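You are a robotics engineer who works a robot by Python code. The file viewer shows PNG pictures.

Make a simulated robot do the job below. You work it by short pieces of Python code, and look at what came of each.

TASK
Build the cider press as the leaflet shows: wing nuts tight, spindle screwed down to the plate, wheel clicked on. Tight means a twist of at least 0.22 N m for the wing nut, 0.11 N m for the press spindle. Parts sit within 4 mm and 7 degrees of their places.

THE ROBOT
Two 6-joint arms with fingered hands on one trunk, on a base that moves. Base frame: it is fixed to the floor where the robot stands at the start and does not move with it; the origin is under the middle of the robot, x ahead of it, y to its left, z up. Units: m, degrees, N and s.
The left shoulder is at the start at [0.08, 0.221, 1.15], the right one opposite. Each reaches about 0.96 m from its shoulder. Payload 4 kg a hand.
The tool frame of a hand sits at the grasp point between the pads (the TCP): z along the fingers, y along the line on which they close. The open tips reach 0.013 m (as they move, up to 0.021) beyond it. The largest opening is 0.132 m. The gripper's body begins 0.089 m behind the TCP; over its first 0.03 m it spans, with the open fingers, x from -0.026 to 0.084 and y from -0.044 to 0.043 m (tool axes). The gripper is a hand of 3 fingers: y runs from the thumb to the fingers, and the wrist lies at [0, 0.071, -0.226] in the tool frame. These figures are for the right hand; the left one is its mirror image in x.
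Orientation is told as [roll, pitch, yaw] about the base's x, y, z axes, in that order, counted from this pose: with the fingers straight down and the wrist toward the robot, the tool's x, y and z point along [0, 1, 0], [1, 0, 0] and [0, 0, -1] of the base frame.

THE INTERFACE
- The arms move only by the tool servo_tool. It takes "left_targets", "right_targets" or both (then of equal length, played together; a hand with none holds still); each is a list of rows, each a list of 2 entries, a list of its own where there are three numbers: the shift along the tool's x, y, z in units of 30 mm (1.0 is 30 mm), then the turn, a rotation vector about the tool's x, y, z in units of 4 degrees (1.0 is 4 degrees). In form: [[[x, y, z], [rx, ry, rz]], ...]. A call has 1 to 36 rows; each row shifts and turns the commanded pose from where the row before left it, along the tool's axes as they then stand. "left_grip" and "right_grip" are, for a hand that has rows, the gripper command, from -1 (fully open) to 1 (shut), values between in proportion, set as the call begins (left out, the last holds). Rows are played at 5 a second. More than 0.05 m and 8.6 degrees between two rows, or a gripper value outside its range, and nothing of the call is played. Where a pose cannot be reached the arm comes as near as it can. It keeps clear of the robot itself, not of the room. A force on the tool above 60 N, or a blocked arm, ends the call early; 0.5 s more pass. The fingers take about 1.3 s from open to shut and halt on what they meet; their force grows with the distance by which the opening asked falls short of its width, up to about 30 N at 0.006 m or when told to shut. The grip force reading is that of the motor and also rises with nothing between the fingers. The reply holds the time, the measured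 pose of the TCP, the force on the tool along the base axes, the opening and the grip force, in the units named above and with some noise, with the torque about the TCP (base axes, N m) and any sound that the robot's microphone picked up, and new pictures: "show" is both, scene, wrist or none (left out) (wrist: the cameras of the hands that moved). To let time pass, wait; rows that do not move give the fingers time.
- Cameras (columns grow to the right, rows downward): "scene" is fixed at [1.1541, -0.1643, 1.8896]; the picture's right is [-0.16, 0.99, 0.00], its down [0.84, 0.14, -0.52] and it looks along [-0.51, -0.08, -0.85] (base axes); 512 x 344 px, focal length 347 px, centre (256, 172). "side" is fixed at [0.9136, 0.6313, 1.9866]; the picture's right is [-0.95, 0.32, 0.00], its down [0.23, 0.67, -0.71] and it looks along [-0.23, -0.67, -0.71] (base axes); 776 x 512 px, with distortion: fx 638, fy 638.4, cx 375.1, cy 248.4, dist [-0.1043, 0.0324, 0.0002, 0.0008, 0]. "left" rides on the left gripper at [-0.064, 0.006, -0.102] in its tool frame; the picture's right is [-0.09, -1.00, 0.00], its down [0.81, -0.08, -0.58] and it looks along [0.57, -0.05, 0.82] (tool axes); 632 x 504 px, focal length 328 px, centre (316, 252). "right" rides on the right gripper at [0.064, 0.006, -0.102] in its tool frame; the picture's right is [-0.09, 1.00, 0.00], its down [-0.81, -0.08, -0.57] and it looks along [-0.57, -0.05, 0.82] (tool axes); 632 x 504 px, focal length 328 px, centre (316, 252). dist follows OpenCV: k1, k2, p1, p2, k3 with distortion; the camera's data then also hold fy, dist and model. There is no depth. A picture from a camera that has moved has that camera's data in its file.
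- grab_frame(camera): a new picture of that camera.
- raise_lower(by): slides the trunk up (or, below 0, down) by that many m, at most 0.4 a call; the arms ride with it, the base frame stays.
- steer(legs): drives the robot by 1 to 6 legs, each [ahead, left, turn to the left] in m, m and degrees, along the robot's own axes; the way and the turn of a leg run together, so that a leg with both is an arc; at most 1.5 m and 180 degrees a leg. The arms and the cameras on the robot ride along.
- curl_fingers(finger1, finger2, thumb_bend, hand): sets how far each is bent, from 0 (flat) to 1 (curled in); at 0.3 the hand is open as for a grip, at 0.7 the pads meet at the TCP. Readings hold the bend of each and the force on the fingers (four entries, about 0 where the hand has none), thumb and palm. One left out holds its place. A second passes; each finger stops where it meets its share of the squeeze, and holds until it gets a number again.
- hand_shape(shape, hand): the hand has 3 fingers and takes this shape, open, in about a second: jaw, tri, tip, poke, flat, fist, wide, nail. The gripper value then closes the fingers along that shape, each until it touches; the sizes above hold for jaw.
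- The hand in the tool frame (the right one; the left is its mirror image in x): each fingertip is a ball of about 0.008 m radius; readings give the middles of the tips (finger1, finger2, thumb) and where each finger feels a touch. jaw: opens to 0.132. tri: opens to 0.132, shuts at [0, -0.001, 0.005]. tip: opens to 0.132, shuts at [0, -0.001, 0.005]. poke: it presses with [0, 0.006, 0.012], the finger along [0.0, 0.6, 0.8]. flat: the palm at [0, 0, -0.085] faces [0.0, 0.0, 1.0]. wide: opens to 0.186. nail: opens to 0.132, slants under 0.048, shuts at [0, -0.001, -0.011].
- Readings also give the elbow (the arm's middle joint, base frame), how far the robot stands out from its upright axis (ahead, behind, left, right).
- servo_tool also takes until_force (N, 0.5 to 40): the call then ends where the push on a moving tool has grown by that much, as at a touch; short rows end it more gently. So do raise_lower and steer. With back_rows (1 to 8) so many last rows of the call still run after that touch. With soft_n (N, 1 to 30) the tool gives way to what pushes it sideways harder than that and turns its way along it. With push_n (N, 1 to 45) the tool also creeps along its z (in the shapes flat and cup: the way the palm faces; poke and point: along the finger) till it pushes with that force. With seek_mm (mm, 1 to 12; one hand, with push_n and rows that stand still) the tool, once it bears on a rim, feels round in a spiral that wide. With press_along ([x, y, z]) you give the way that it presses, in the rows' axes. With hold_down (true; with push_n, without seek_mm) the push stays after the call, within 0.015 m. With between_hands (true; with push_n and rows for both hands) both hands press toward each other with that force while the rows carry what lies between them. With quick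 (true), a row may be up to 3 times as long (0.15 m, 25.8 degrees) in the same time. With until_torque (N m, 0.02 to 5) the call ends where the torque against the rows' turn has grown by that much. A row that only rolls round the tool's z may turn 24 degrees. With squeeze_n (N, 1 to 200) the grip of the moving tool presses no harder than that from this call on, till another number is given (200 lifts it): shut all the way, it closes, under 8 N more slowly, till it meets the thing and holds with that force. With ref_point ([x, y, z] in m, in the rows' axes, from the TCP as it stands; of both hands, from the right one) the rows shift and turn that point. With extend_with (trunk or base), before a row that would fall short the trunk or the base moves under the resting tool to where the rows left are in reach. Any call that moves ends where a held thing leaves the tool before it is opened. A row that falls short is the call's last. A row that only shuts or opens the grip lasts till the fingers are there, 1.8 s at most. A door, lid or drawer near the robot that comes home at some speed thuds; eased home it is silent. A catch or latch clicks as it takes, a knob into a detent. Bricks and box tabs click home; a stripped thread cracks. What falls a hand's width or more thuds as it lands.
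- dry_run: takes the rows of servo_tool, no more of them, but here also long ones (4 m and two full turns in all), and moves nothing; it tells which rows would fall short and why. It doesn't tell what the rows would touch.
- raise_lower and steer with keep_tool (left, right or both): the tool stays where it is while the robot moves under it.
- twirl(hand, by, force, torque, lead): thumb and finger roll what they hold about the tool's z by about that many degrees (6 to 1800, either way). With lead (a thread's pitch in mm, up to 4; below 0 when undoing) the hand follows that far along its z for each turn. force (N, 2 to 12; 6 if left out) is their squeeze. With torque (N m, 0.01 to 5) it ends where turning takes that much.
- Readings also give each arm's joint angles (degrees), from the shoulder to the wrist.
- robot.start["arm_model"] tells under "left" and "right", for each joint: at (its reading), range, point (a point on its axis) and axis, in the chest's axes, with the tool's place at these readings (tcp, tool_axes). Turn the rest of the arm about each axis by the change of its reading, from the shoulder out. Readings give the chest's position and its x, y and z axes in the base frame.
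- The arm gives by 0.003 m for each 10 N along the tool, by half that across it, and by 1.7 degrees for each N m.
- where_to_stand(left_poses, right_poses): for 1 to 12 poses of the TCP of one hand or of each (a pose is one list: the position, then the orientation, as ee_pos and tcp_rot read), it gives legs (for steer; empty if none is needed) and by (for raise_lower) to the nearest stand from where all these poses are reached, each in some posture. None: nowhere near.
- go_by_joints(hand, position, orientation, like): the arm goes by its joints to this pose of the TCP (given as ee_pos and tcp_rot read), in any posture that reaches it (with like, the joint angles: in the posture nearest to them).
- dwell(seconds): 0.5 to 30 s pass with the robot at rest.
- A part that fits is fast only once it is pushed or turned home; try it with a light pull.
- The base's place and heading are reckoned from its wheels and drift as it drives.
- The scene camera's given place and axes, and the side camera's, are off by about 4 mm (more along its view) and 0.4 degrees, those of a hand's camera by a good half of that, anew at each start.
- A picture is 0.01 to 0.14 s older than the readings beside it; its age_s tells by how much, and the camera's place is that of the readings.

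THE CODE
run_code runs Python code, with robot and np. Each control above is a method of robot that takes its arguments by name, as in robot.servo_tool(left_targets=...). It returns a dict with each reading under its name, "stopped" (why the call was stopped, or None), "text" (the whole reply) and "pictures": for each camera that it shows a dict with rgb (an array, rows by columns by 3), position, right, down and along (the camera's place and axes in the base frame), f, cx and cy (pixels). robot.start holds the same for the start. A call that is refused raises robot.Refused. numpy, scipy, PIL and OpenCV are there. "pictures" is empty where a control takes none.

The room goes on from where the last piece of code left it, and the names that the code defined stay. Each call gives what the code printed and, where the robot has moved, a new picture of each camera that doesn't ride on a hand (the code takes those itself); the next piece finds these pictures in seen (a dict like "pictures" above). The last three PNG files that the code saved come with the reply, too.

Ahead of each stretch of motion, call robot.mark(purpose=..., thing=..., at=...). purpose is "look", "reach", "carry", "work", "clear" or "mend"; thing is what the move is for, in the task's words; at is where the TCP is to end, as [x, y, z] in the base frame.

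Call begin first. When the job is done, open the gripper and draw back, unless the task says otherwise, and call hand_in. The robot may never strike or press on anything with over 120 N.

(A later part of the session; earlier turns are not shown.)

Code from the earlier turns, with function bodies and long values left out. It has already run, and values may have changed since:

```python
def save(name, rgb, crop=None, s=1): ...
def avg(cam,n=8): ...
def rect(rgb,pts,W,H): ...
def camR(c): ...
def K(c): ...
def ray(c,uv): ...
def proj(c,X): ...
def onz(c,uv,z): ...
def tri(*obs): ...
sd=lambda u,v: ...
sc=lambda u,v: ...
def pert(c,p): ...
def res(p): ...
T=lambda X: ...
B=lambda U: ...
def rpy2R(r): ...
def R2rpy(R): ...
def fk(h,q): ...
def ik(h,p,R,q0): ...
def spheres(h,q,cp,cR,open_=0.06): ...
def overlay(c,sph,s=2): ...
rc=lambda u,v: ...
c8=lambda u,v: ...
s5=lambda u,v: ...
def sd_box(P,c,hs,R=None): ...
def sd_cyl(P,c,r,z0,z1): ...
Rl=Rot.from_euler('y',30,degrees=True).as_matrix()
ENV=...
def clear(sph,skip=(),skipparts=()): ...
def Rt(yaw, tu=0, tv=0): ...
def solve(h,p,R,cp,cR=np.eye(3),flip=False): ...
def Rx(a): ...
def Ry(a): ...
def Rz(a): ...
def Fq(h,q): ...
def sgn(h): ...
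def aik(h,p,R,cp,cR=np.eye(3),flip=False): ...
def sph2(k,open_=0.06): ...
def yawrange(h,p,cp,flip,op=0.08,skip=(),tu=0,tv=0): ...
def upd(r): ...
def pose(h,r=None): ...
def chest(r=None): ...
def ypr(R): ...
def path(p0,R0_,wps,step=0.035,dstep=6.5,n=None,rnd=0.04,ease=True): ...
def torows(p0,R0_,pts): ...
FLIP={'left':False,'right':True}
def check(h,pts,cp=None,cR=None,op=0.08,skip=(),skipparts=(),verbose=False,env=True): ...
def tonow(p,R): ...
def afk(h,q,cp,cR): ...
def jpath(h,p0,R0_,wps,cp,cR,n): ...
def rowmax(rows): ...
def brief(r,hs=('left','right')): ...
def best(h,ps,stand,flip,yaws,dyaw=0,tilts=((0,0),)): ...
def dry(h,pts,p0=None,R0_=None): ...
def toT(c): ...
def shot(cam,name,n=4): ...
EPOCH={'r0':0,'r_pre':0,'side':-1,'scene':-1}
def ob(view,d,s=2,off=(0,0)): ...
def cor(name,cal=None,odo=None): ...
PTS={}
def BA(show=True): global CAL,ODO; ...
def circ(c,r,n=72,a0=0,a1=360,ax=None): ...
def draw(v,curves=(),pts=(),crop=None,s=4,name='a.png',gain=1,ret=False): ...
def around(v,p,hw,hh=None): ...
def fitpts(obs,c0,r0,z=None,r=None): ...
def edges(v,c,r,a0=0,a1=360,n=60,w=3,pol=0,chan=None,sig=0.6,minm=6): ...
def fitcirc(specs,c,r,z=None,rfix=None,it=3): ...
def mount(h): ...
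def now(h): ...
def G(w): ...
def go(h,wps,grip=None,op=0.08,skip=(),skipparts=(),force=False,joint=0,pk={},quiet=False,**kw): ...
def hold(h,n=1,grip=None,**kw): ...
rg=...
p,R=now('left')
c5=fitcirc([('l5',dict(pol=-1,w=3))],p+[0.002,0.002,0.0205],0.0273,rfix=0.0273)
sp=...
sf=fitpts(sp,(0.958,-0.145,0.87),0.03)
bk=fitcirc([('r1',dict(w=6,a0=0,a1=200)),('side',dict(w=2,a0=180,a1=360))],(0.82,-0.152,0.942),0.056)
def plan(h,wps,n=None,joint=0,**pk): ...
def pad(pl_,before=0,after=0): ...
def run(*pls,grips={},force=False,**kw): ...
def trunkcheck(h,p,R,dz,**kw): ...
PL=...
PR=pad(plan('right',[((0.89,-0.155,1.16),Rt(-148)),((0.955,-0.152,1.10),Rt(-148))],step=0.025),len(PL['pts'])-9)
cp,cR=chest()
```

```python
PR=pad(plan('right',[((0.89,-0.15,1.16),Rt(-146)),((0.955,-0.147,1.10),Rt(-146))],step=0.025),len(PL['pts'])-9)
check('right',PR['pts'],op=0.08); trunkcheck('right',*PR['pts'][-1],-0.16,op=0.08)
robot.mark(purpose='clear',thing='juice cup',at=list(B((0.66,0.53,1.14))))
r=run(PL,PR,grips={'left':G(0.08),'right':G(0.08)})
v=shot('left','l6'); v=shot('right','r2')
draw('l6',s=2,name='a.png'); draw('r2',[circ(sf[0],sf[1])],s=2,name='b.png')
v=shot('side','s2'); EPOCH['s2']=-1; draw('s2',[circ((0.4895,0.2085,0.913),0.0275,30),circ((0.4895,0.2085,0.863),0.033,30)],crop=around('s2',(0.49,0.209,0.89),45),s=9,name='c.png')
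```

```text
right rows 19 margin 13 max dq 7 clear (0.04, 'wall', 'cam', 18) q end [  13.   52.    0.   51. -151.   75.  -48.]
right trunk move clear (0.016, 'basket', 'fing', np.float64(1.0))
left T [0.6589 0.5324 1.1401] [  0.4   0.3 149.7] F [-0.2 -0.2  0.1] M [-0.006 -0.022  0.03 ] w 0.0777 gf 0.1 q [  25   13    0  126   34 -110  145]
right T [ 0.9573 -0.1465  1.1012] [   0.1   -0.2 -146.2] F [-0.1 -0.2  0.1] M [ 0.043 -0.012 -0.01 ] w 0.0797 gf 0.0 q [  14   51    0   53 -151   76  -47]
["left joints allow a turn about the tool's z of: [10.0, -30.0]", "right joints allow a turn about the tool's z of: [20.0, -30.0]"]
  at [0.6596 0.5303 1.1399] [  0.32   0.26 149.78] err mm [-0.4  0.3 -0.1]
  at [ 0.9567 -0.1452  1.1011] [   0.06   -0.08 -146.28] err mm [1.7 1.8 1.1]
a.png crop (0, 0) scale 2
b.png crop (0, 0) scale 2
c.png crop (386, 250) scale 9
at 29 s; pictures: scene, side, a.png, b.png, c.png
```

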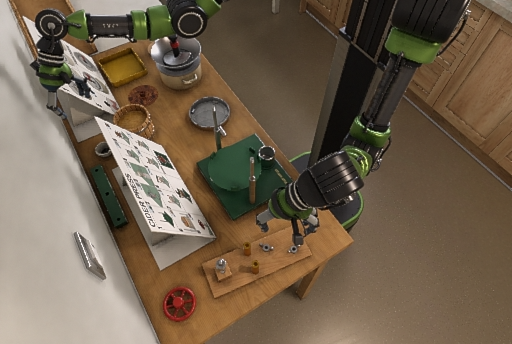

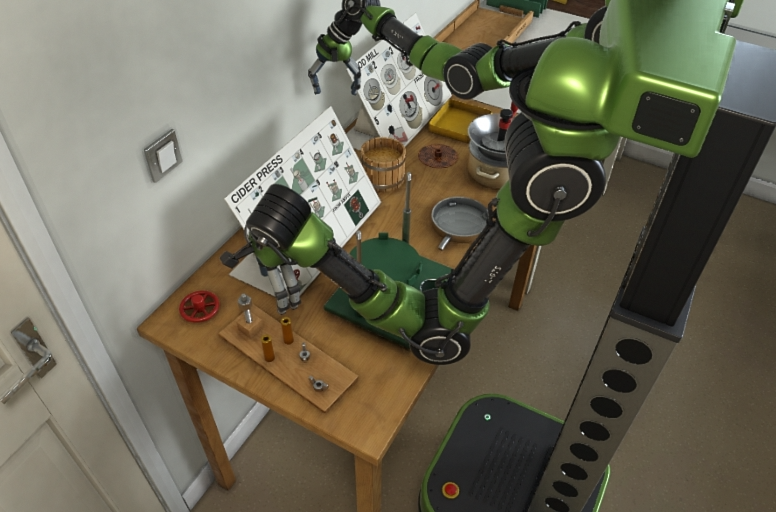

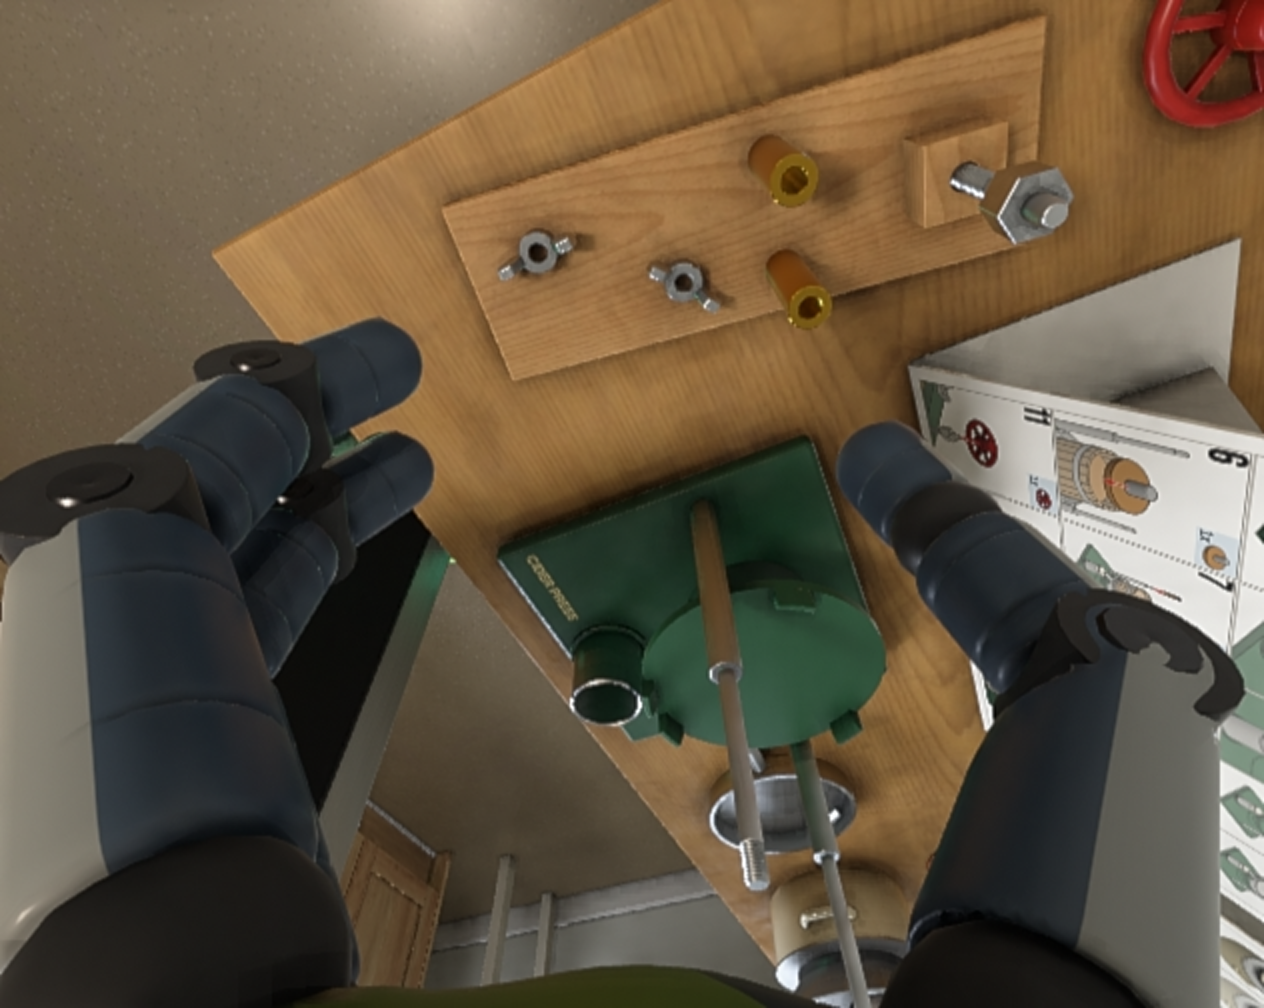

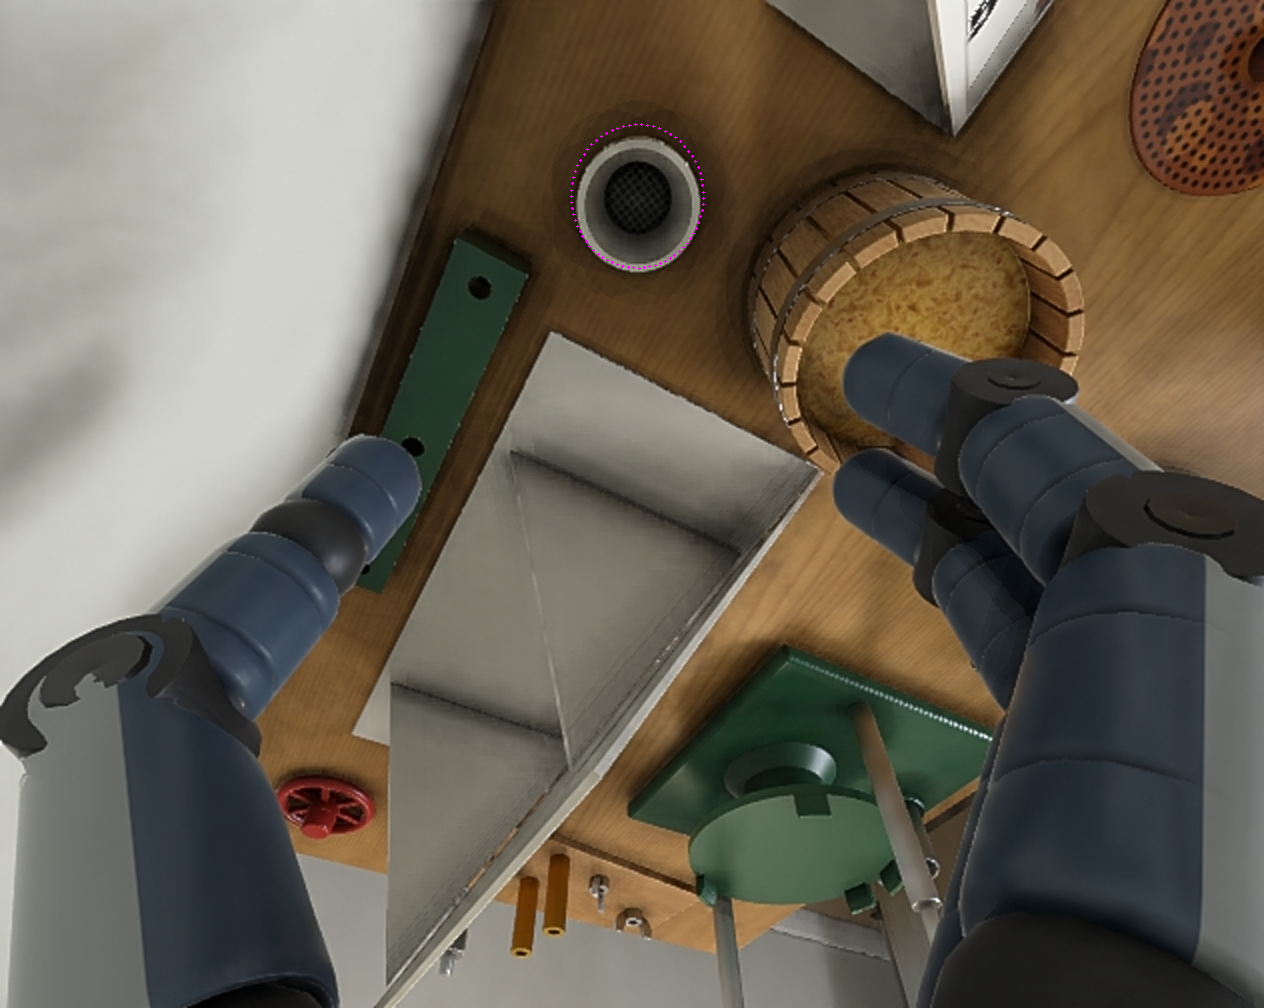

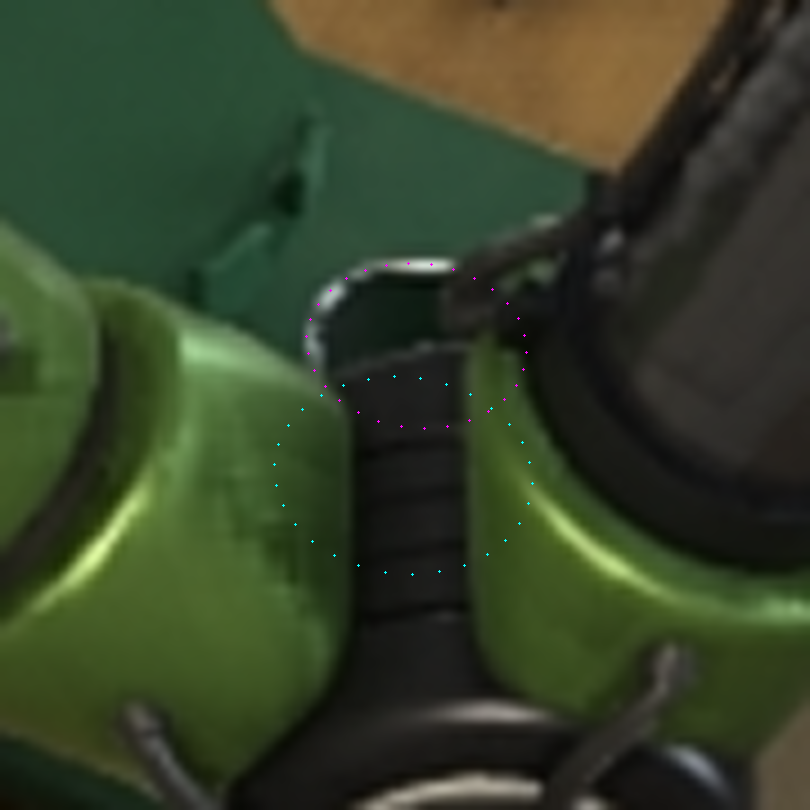

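```python
ob('l6',{'table corner FL':(213,254),'board c2':(442,209),'board c1':(513,379),'board c3':(1045,16),'nut2':(538,252),'nut1':(683,282),'sleeve2 top':(793,179),'sleeve1 top':(809,306),'leaf foot':(1240,240),'rodL top':(757,884),'rodL shoulder':(725,672),'rodR shoulder':(826,857),'spindle top':(1052,214),'txt C':(534,561),'base FL':(498,556),'base BL':(811,444),'leaf BL':(911,368)})
ob('r2',{'beam h1':(479,288),'beam h2':(412,447),'leaf foot R':(553,332),'leaf foot':(352,733),'leaf BR':(823,472),'base BR':(786,653),'base BL':(629,809),'sleeve1 top':(554,931),'sleeve2 top':(521,952),'nut1':(599,890),'nut2':(633,922),'rodR shoulder':(928,905),'beam c1':(455,239),'beam c2':(528,275),'strut R':(511,451),'wheel cap':(317,829)})
ob('r1',{'beam c1':(166,111),'beam c2':(312,186),'strut R':(370,596)},4,(80,0))
ob('side',{'wheel cap':(233,657)},3,(119.5,79.5)); ob('scene',{'wheel cap':(471,1166)},4,(60,10))
BA()
sf=fitcirc([('r1',dict(w=2,pol=-1,a0=0,a1=180)),('r2',dict(w=5,pol=-1))],(0.957,-0.147,0.868),0.029,it=4); print(sf)
r2=cor('r2')
print('beam c4',onz(r2,np.array((381,592))/2,PTS['beam c2'][2]))
print('table back edge',[onz(r2,np.array(p)/2,0.84).round(4) for p in ((495,0),(430,200),(352,420))],[onz(cor('r1'),np.array(p)/2,0.84).round(4) for p in ((225,0),(200,250),(158,570))])
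draw('r2',[circ(sf[0],sf[1])],crop=(130,0,400,330),s=4,gain=1.6)
```

```text
left [-0.5  0.5 -1.3] [0.08 0.05 0.38]
right [ 0.4 -1.   1.3] [ 0.    0.13 -0.02]
side [ 1.8  0.6 -3.6] [-0.1  -0.27 -0.01]
scene [ 3.7 -0.1  0.5] [ 0.03 -0.45  0.13]
odo {0: (array([ 2.7, -0.9]), np.float64(-0.39))}
table corner FL [0.4161 0.5976 0.8401] {'side': 1.6, 'scene': 0.3, 'l1': 0.7, 'l6': 0.6}
base FL [0.4565 0.3368 0.8575] {'side': 0.8, 'scene': 0.5, 'r_pre': 0.7, 'l1': 0.3, 'l4': 0.1, 'l6': 0.6}
base BL [0.7012 0.3344 0.8543] {'side': 0.5, 'scene': 1.3, 'r_pre': 1.6, 'r1': 0.4, 'l6': 1.6, 'r2': 1.9}
base FR [0.4545 0.0819 0.8574] {'side': 0.2, 'scene': 0.7, 'r1': 0.7, 'l4': 0.4}
rodL top [0.6159 0.3156 1.1166] {'side': 0.4, 'scene': 0.3, 'r_pre': 0.4, 'l6': 0.2}
rodR top [0.6134 0.1    1.1167] {'side': 0.6, 'scene': 0.2, 'r1': 0.4}
rodL shoulder [0.6159 0.3156 1.0086] {'side': 0.0, 'scene': 0.1, 'r_pre': 0.1, 'r1': 0.5, 'l6': 0.6}
cup top [0.4675 0.5221 0.8939] {'side': 0.2, 'scene': 0.9, 'r1': 0.5}
sleeve1 top [0.7204 0.4527 0.9193] {'side': 0.4, 'scene': 0.3, 'r_pre': 0.4, 'r1': 0.6, 'l6': 0.4, 'r2': 0.2}
sleeve2 top [0.7294 0.5118 0.9191] {'side': 0.1, 'scene': 0.2, 'r_pre': 0.1, 'r1': 0.6, 'l6': 0.1, 'r2': 0.2}
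nut1 [0.6639 0.4721 0.8608] {'side': 0.2, 'scene': 0.3, 'r_pre': 0.3, 'r1': 1.6, 'l6': 0.2, 'r2': 0.5}
nut2 [0.5963 0.5216 0.8618] {'side': 0.1, 'scene': 0.2, 'r_pre': 0.6, 'r1': 0.2, 'l6': 0.3, 'r2': 0.1}
spindle top [0.8126 0.4679 0.9645] {'side': 0.3, 'scene': 1.0, 'r1': 0.9, 'l6': 0.5}
board c1 [0.5402 0.457  0.8499] {'side': 0.1, 'scene': 0.6, 'r_pre': 0.4, 'l1': 0.6, 'l2': 0.3, 'l6': 0.1}
board c2 [0.5569 0.5621 0.8513] {'side': 0.2, 'scene': 0.5, 'r_pre': 0.3, 'l6': 0.2}
board c3 [0.87   0.5133 0.8475] {'side': 0.6, 'scene': 0.3, 'l6': 0.3}
leaf TL [0.9279 0.3563 1.1031] {'side': 0.3, 'scene': 0.3}
leaf TR [ 0.9233 -0.0631  1.1032] {'side': 1.2, 'scene': 0.0, 'r1': 0.1}
leaf BL [0.776  0.3584 0.8511] {'side': 0.6, 'scene': 0.5, 'l6': 0.5}
leaf BR [ 0.7718 -0.0614  0.8453] {'side': 0.3, 'scene': 1.1, 'r1': 0.5, 'r0': 0.5, 'r2': 0.5}
leaf foot [0.967  0.3543 0.8427] {'side': 0.2, 'scene': 0.5, 'l6': 0.5, 'r2': 0.8}
beam h1 [ 1.0071 -0.0744  0.8623] {'scene': 0.1, 'r1': 0.6, 'r2': 0.6}
beam h2 [1.0088 0.0337 0.8617] {'scene': 0.1, 'r1': 0.4, 'r2': 0.4}
leaf foot R [ 0.9629 -0.0639  0.845 ] {'scene': 0.8, 'r1': 0.1, 'r2': 0.2}
base BR [0.7009 0.0788 0.8551] {'r_pre': 0.3, 'r1': 0.2, 'r2': 0.6}
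rodR shoulder [0.6134 0.1    1.0087] {'r_pre': 0.1, 'r1': 0.1, 'l6': 0.3, 'r2': 0.1}
txt C [0.4808 0.3251 0.8587] {'l4': 0.1, 'r_pre': 0.2, 'l1': 0.6, 'l6': 1.4}
txt P [0.477  0.2905 0.8587] {'l4': 0.4, 'r_pre': 0.6, 'l1': 0.7}
txt D [0.4804 0.314  0.8592] {'l4': 0.1, 'r_pre': 0.2, 'l1': 0.1}
lugL ib [0.5416 0.2377 0.9286] {'l4': 0.1, 'r_pre': 0.3}
lugR ib [0.5358 0.1988 0.9287] {'l4': 1.1, 'r_pre': 0.1, 'l5': 0.7}
lugR ob [0.5412 0.1778 0.9291] {'l4': 0.1, 'r_pre': 0.3}
lugL ot [0.534  0.2402 0.9438] {'l4': 2.6, 'r_pre': 0.5, 'l5': 0.6}
lugL it [0.5283 0.218  0.9428] {'l4': 0.8, 'r_pre': 0.8, 'l5': 0.5}
lugR it [0.5278 0.1967 0.9417] {'l4': 0.1, 'r_pre': 0.3}
lugR ot [0.5345 0.1762 0.9461] {'l4': 0.0, 'r_pre': 0.0}
beam c1 [ 1.0262 -0.0908  0.8598] {'r2': 0.9, 'r1': 1.0}
beam c2 [ 0.9876 -0.0921  0.862 ] {'r2': 0.4, 'r1': 0.4}
strut R [0.9541 0.0214 0.8415] {'r2': 0.1, 'r1': 0.1}
wheel cap [0.9613 0.4721 0.8715] {'r2': 0.3, 'side': 0.1, 'scene': 0.3}
(array([ 0.9538, -0.1466,  0.8662]), 0.0292, 0.34, [54, 60])
beam c4 [0.9924 0.1574 0.862 ]
table back edge [array([ 1.047 , -0.1867,  0.84  ]), array([ 1.0463, -0.0954,  0.84  ]), array([1.0488, 0.0482, 0.84  ])] [array([ 1.0463, -0.1083,  0.84  ]), array([1.0445, 0.0329, 0.84  ]), array([1.0485, 0.3376, 0.84  ])]
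a.png crop (130, 0) scale 4
at 29 s; pictures: a.png
```

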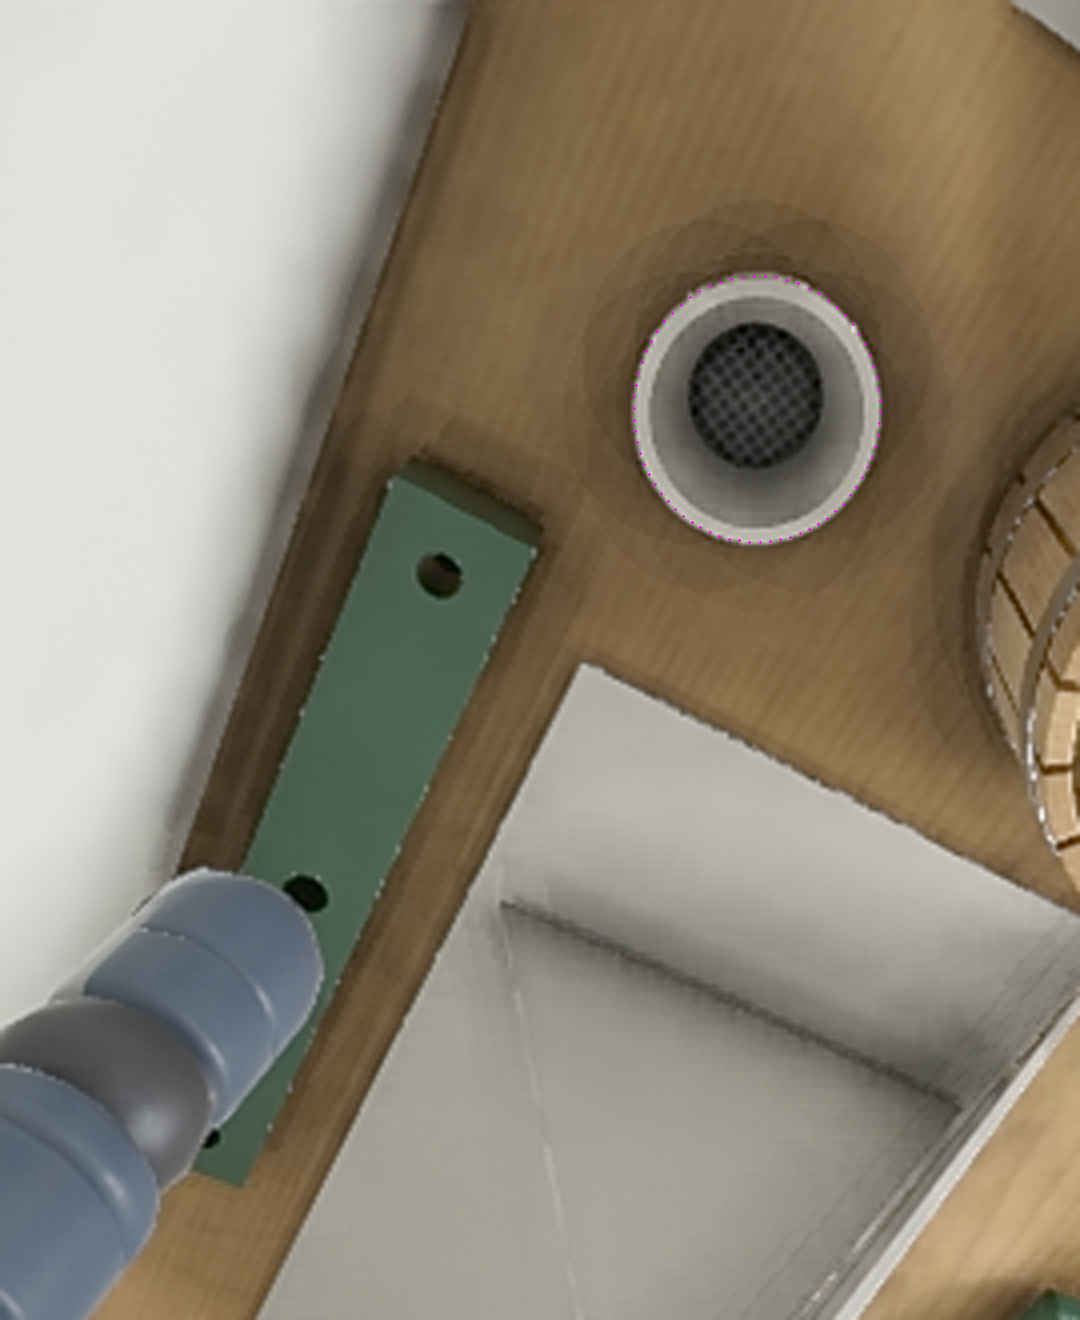

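```python
robot.mark(purpose='reach',thing='strainer',at=list(B((0.954,-0.1466,0.868))))
p,R=now('right'); trunkcheck('right',p,R,-0.16,op=0.08)
r=upd(robot.raise_lower(by=-0.16)); brief(r); print(chest()[0])
v=shot('right','r3'); print(now('right')[0]); v=shot('left','l7')
sf=fitcirc([('r1',dict(w=2,pol=-1,a0=0,a1=180)),('r2',dict(w=2,pol=-1)),('r3',dict(w=5,pol=-1,a0=-120,a1=120))],sf[0],sf[1],it=4); print(sf)
draw('r3',[circ(sf[0],sf[1])],s=2,gain=1.3); draw('l7',s=2,name='b.png')
```

```text
right trunk move clear (0.018, 'basket', 'fing', np.float64(1.0))
left T [0.6595 0.5317 0.9789] [  0.3   0.4 149.6] F [-0.7  0.5  0.1] M [-0.022  0.02   0.01 ] w 0.0777 gf 0.1 q [  25   13    0  126   34 -110  145]
right T [ 0.9568 -0.1464  0.9449] [   0.2   -0.1 -146.2] F [ 1.  -0.6  0.4] M [ 0.001 -0.014  0.01 ] w 0.0797 gf 0.2 q [  14   51    0   53 -151   76  -47]
[0.1779 0.1905 1.3276]
[ 0.9557 -0.1458  0.9435]
(array([ 0.9534, -0.1469,  0.8682]), 0.0291, 0.93, [54, 60, 60])
a.png crop (0, 0) scale 2
b.png crop (0, 0) scale 2
at 31 s; pictures: scene, side, a.png, b.png
```

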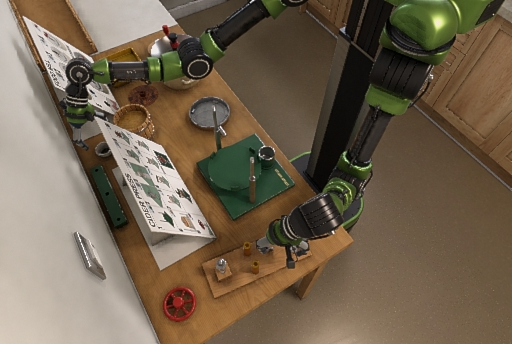

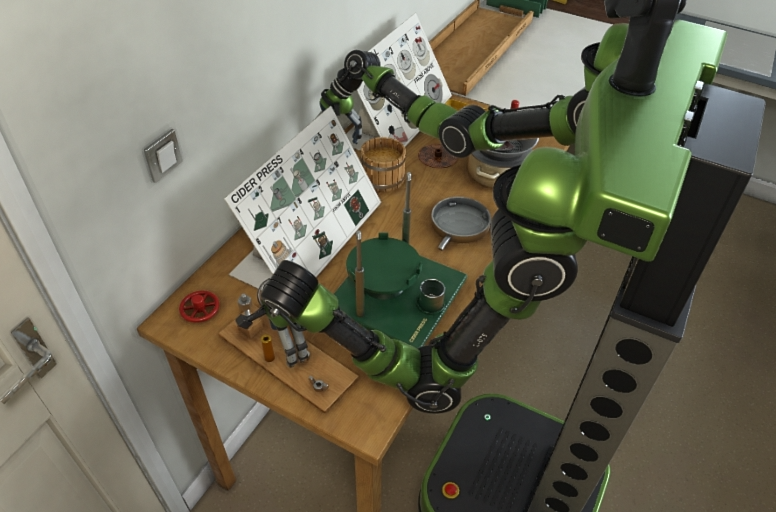

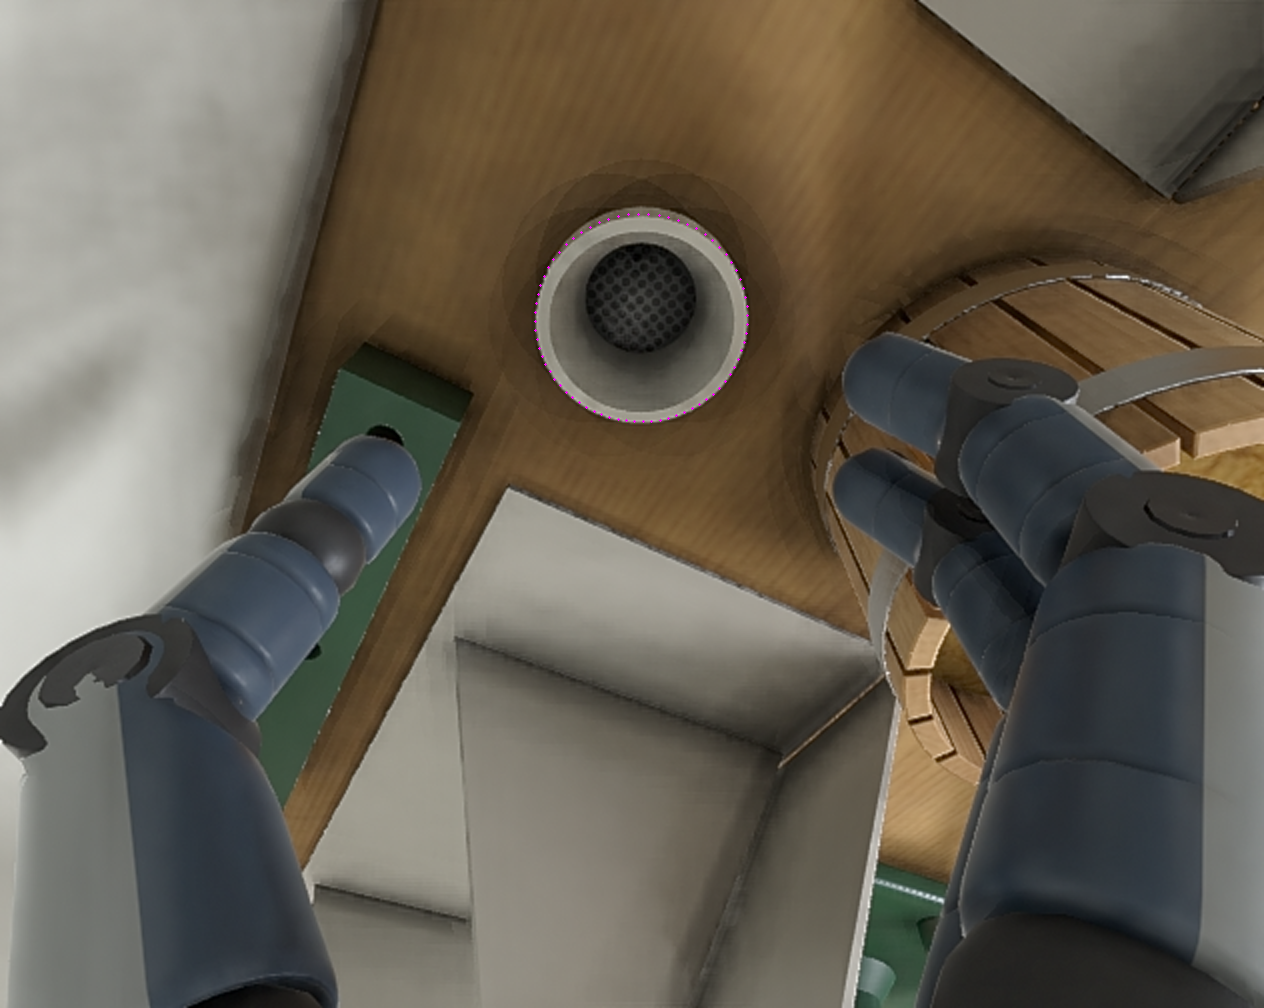

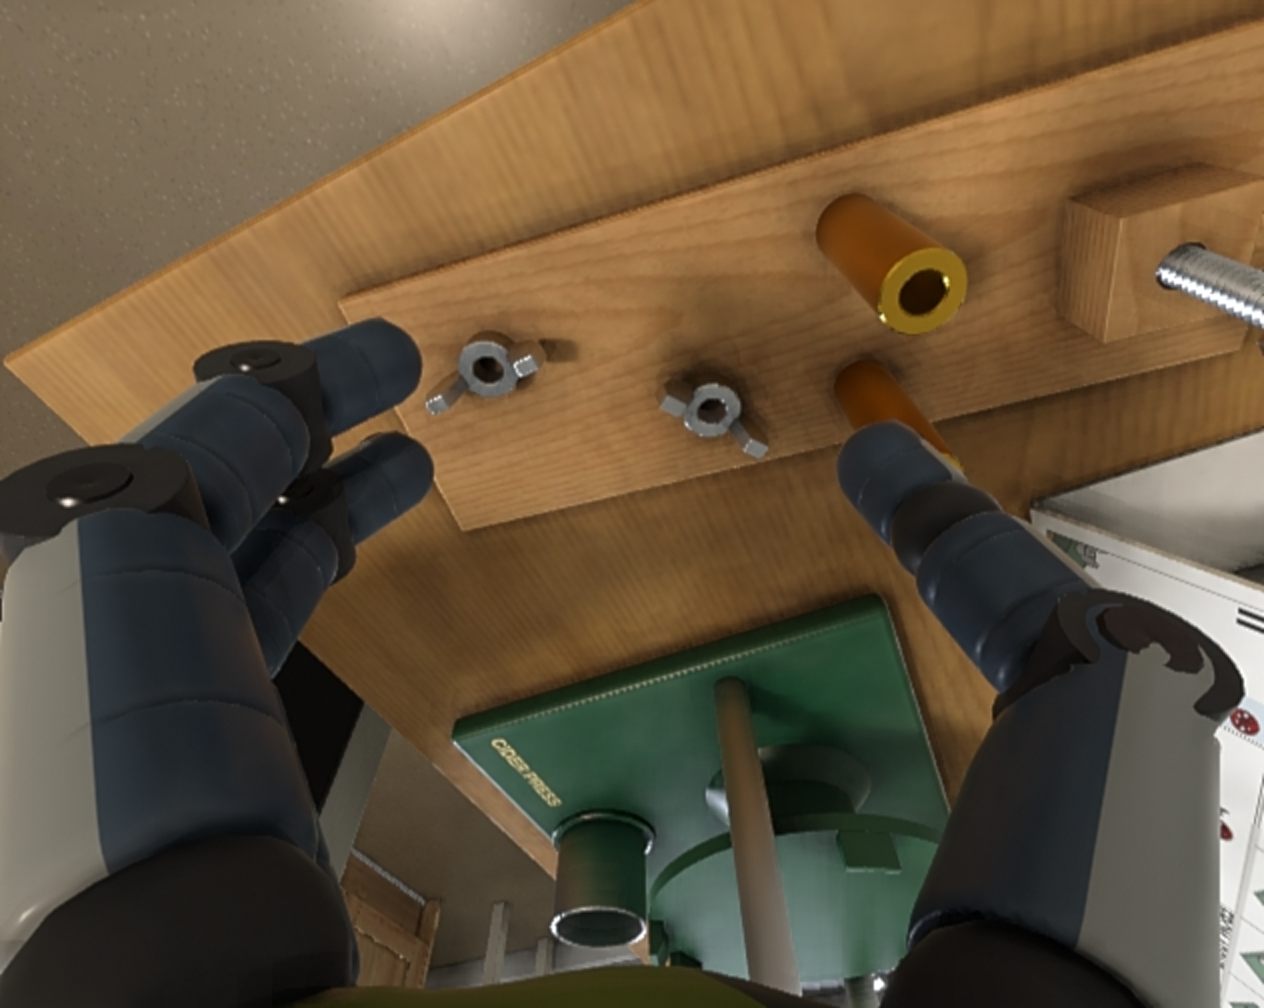

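```python
ob('l7',{'table corner FL':(4,363),'board c2':(339,301),'board c1':(464,530),'nut2':(488,368),'nut1':(712,410),'sleeve2 top':(922,290),'txt C':(499,746),'base FL':(452,738)})
ob('r3',{'beam c1':(338,369),'beam c2':(463,423),'leaf foot R':(509,487),'strut R':(456,638)})
r=go('right',[((0.9535,-0.1468,0.8665),Rt(-146))],pk=dict(step=0.02),op=0.08)
v=shot('right','r4'); draw('r4',[circ(sf[0],sf[1])],s=2,gain=1.3)
```

```text
right rows 6 margin 13 max dq 3 clear (0.013, 'basket', 'fing', 2) q end [  14.   51.    0.   40. -148.   65.  -54.]
right T [ 0.9546 -0.148   0.8652] [   0.    -0.1 -145.7] F [-0.1  0.1 -0.2] M [0.014 0.001 0.03 ] w 0.0797 gf 0.0 q [  14   50    0   42 -148   66  -54]
["right joints allow a turn about the tool's z of: [20.0, -20.0]"]
  at [ 0.9539 -0.1463  0.8669] [   0.06   -0.1  -145.81] err mm [0.4 0.5 0.4]
a.png crop (0, 0) scale 2
at 33 s; pictures: scene, side, a.png
```

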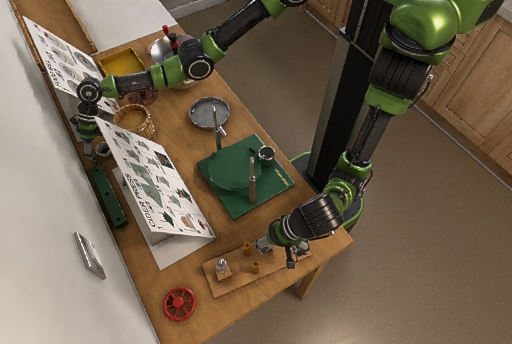

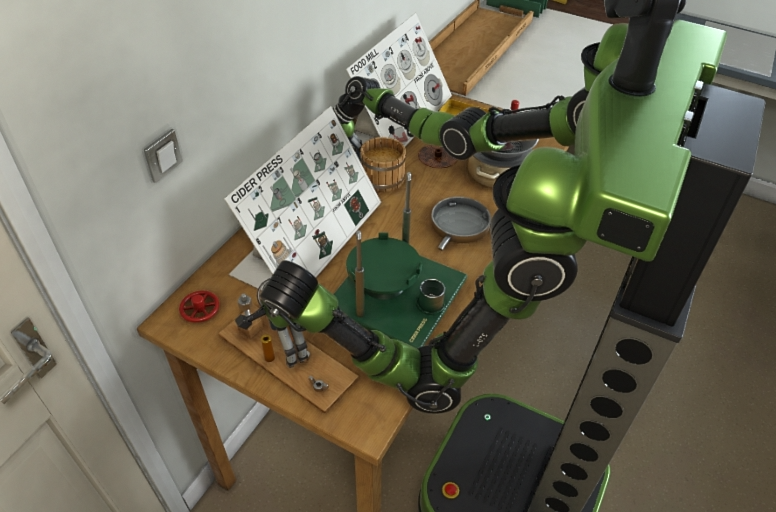

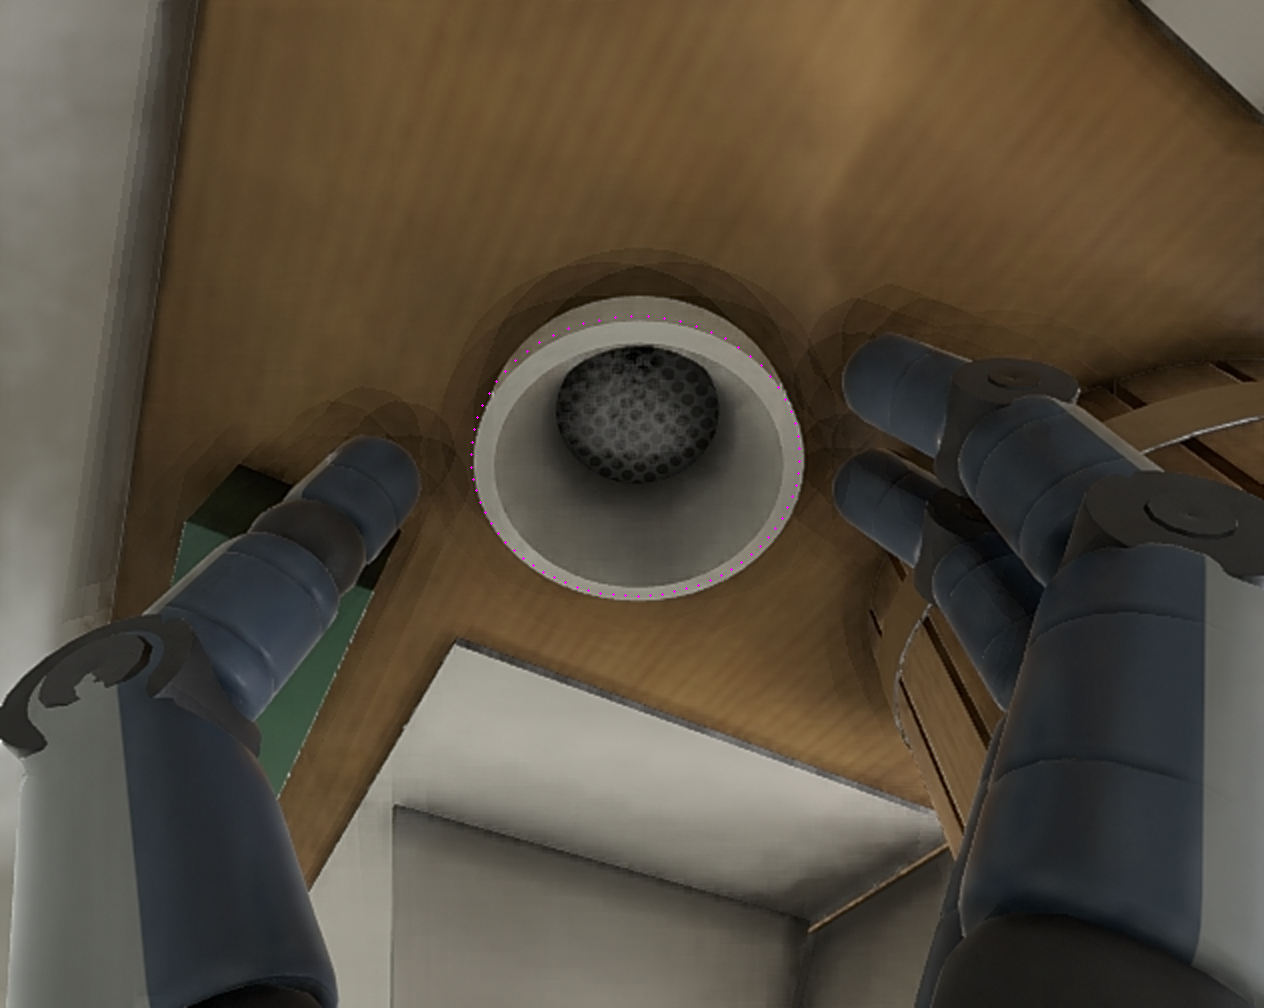

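```python
ob('r4',{'beam c1':(185,522),'leaf foot R':(455,643),'strut R':(394,805)})
r=hold('right',1,grip=1,squeeze_n=8); print(r['right_finger forces'],r['right_fingertips'])
v=shot('right','r5'); draw('r5',[],s=2,gain=1.3,name='b.png')
if 0.04<r['right_width']<0.062:
    robot.mark(purpose='carry',thing='strainer',at=list(B((0.49,0.209,0.925))))
    r=upd(robot.raise_lower(by=0.2)); brief(r)
    v=shot('right','r6'); draw('r6',[],s=2,gain=1.3); shot('left','l8')
```

```text
right T [ 0.9545 -0.1479  0.8652] [   0.1   -0.1 -145.7] F [-0.6 -0.4 -1.1] M [ 0.009 -0.035  0.   ] w 0.0515 gf 8.4 q [  14   50    0   42 -148   66  -54]
["right joints allow a turn about the tool's z of: [20.0, -20.0]"]
[3.7, 3.9, 0.0, 0.0, 7.5, 0.0] [[0.0114, 0.0343, 0.0055], [-0.0122, 0.0336, 0.0047], [-0.0006, -0.0348, 0.0037]]
b.png crop (0, 0) scale 2
left T [0.6595 0.5322 1.1783] [  0.3   0.3 149.6] F [-0.3  0.1  1. ] M [ 0.007  0.007 -0.02 ] w 0.0777 gf 0.0 q [  25   13    0  126   34 -110  145]
right T [ 0.9551 -0.1474  1.064 ] [   0.    -0.1 -145.7] F [-0.7 -0.5 -0.2] M [-0.001  0.014  0.   ] w 0.0515 gf 8.2 q [  14   50    0   42 -149   66  -54]
a.png crop (0, 0) scale 2
at 38 s; pictures: scene, side, b.png, a.png
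```

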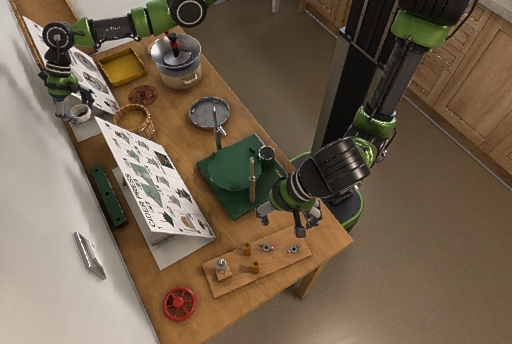

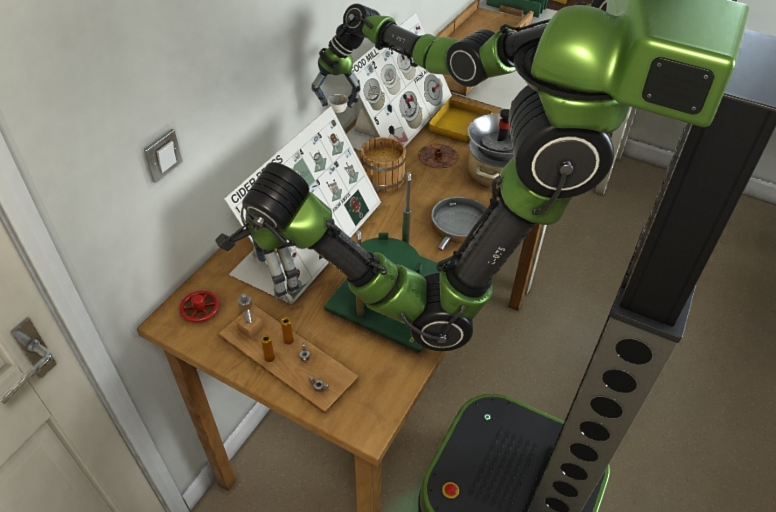

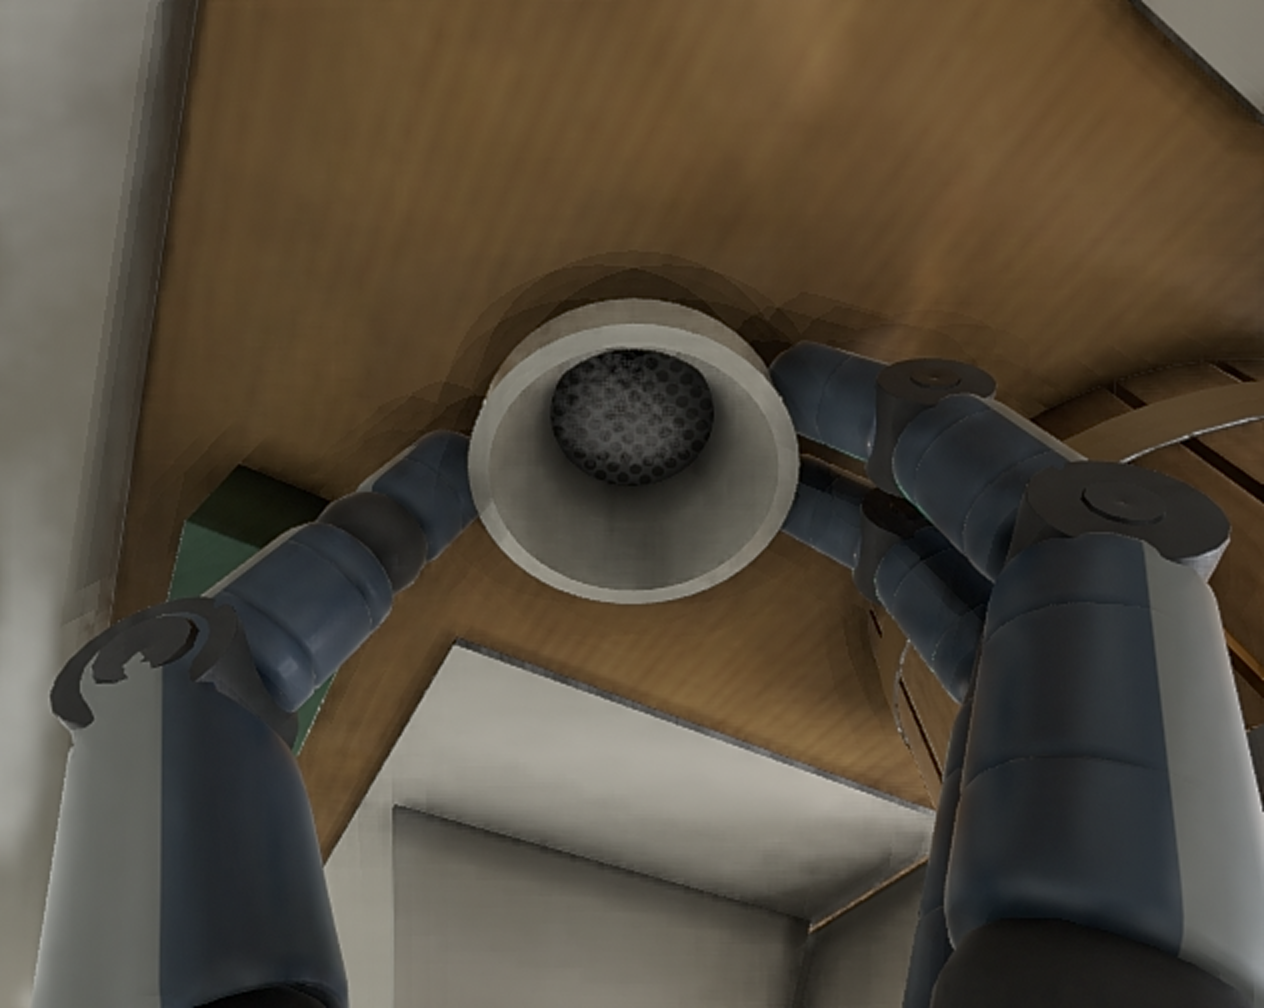

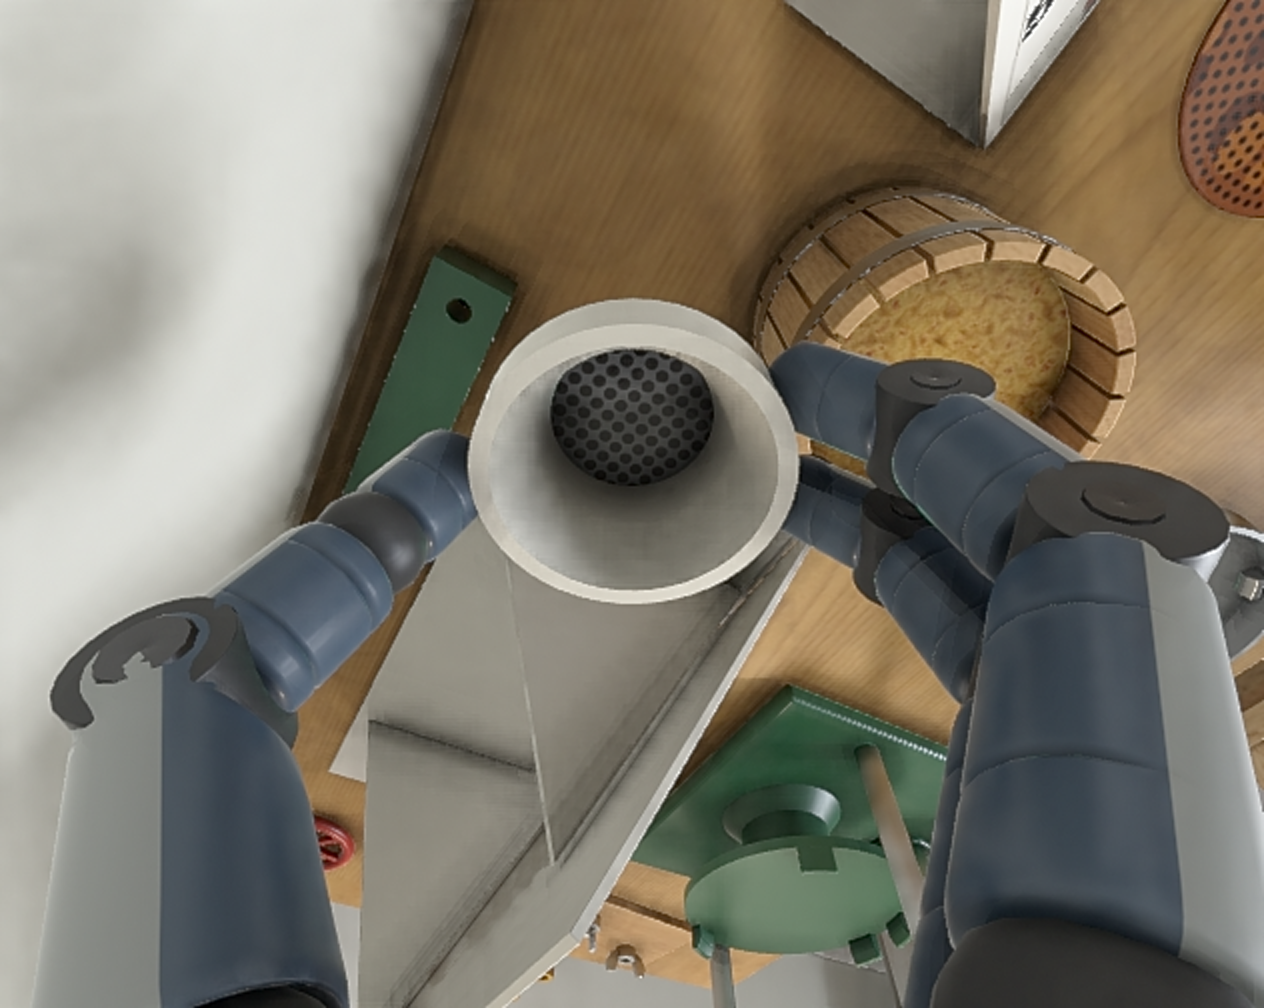

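```python
ob('r6',{'beam h1':(459,310),'beam c1':(436,256),'beam c2':(513,297),'leaf foot':(328,770),'base BR':(789,692)})
P1=plan('right',[((0.74,-0.15,1.05),Rt(-135)),((0.56,-0.05,1.0),Rt(-112)),((0.50,0.09,0.985),Rt(-92)),((0.487,0.207,0.965),Rt(-82))],rnd=0.05)
check('right',P1['pts'],op=0.055,verbose=False)
r=run(P1)
if r:
    v=shot('right','r7'); v=shot('left','l9')
    draw('r7',[circ((0.4895,0.2087,0.913),0.0275)],s=2,gain=1.3); draw('l9',s=2,name='b.png')
```

```text
right rows 22 margin 14 max dq 12 clear (0.019, 'rods', 'cam', 17) q end [ -35.  -13.    0.  116. -145.   83.  -61.]
right T [0.4875 0.2061 0.9679] [ -0.2   0.3 -82. ] F [ 0.1  0.4 -0.9] M [-0.009  0.035  0.   ] w 0.0514 gf 8.2 q [ -34  -13    0  116 -144   84  -61]
["right joints allow a turn about the tool's z of: [30.0, -50.0]"]
  at [0.487  0.2073 0.9686] [ -0.3    0.38 -82.  ] err mm [0.  0.3 3.6]
a.png crop (0, 0) scale 2
b.png crop (0, 0) scale 2
at 44 s; pictures: scene, side, a.png, b.png
```

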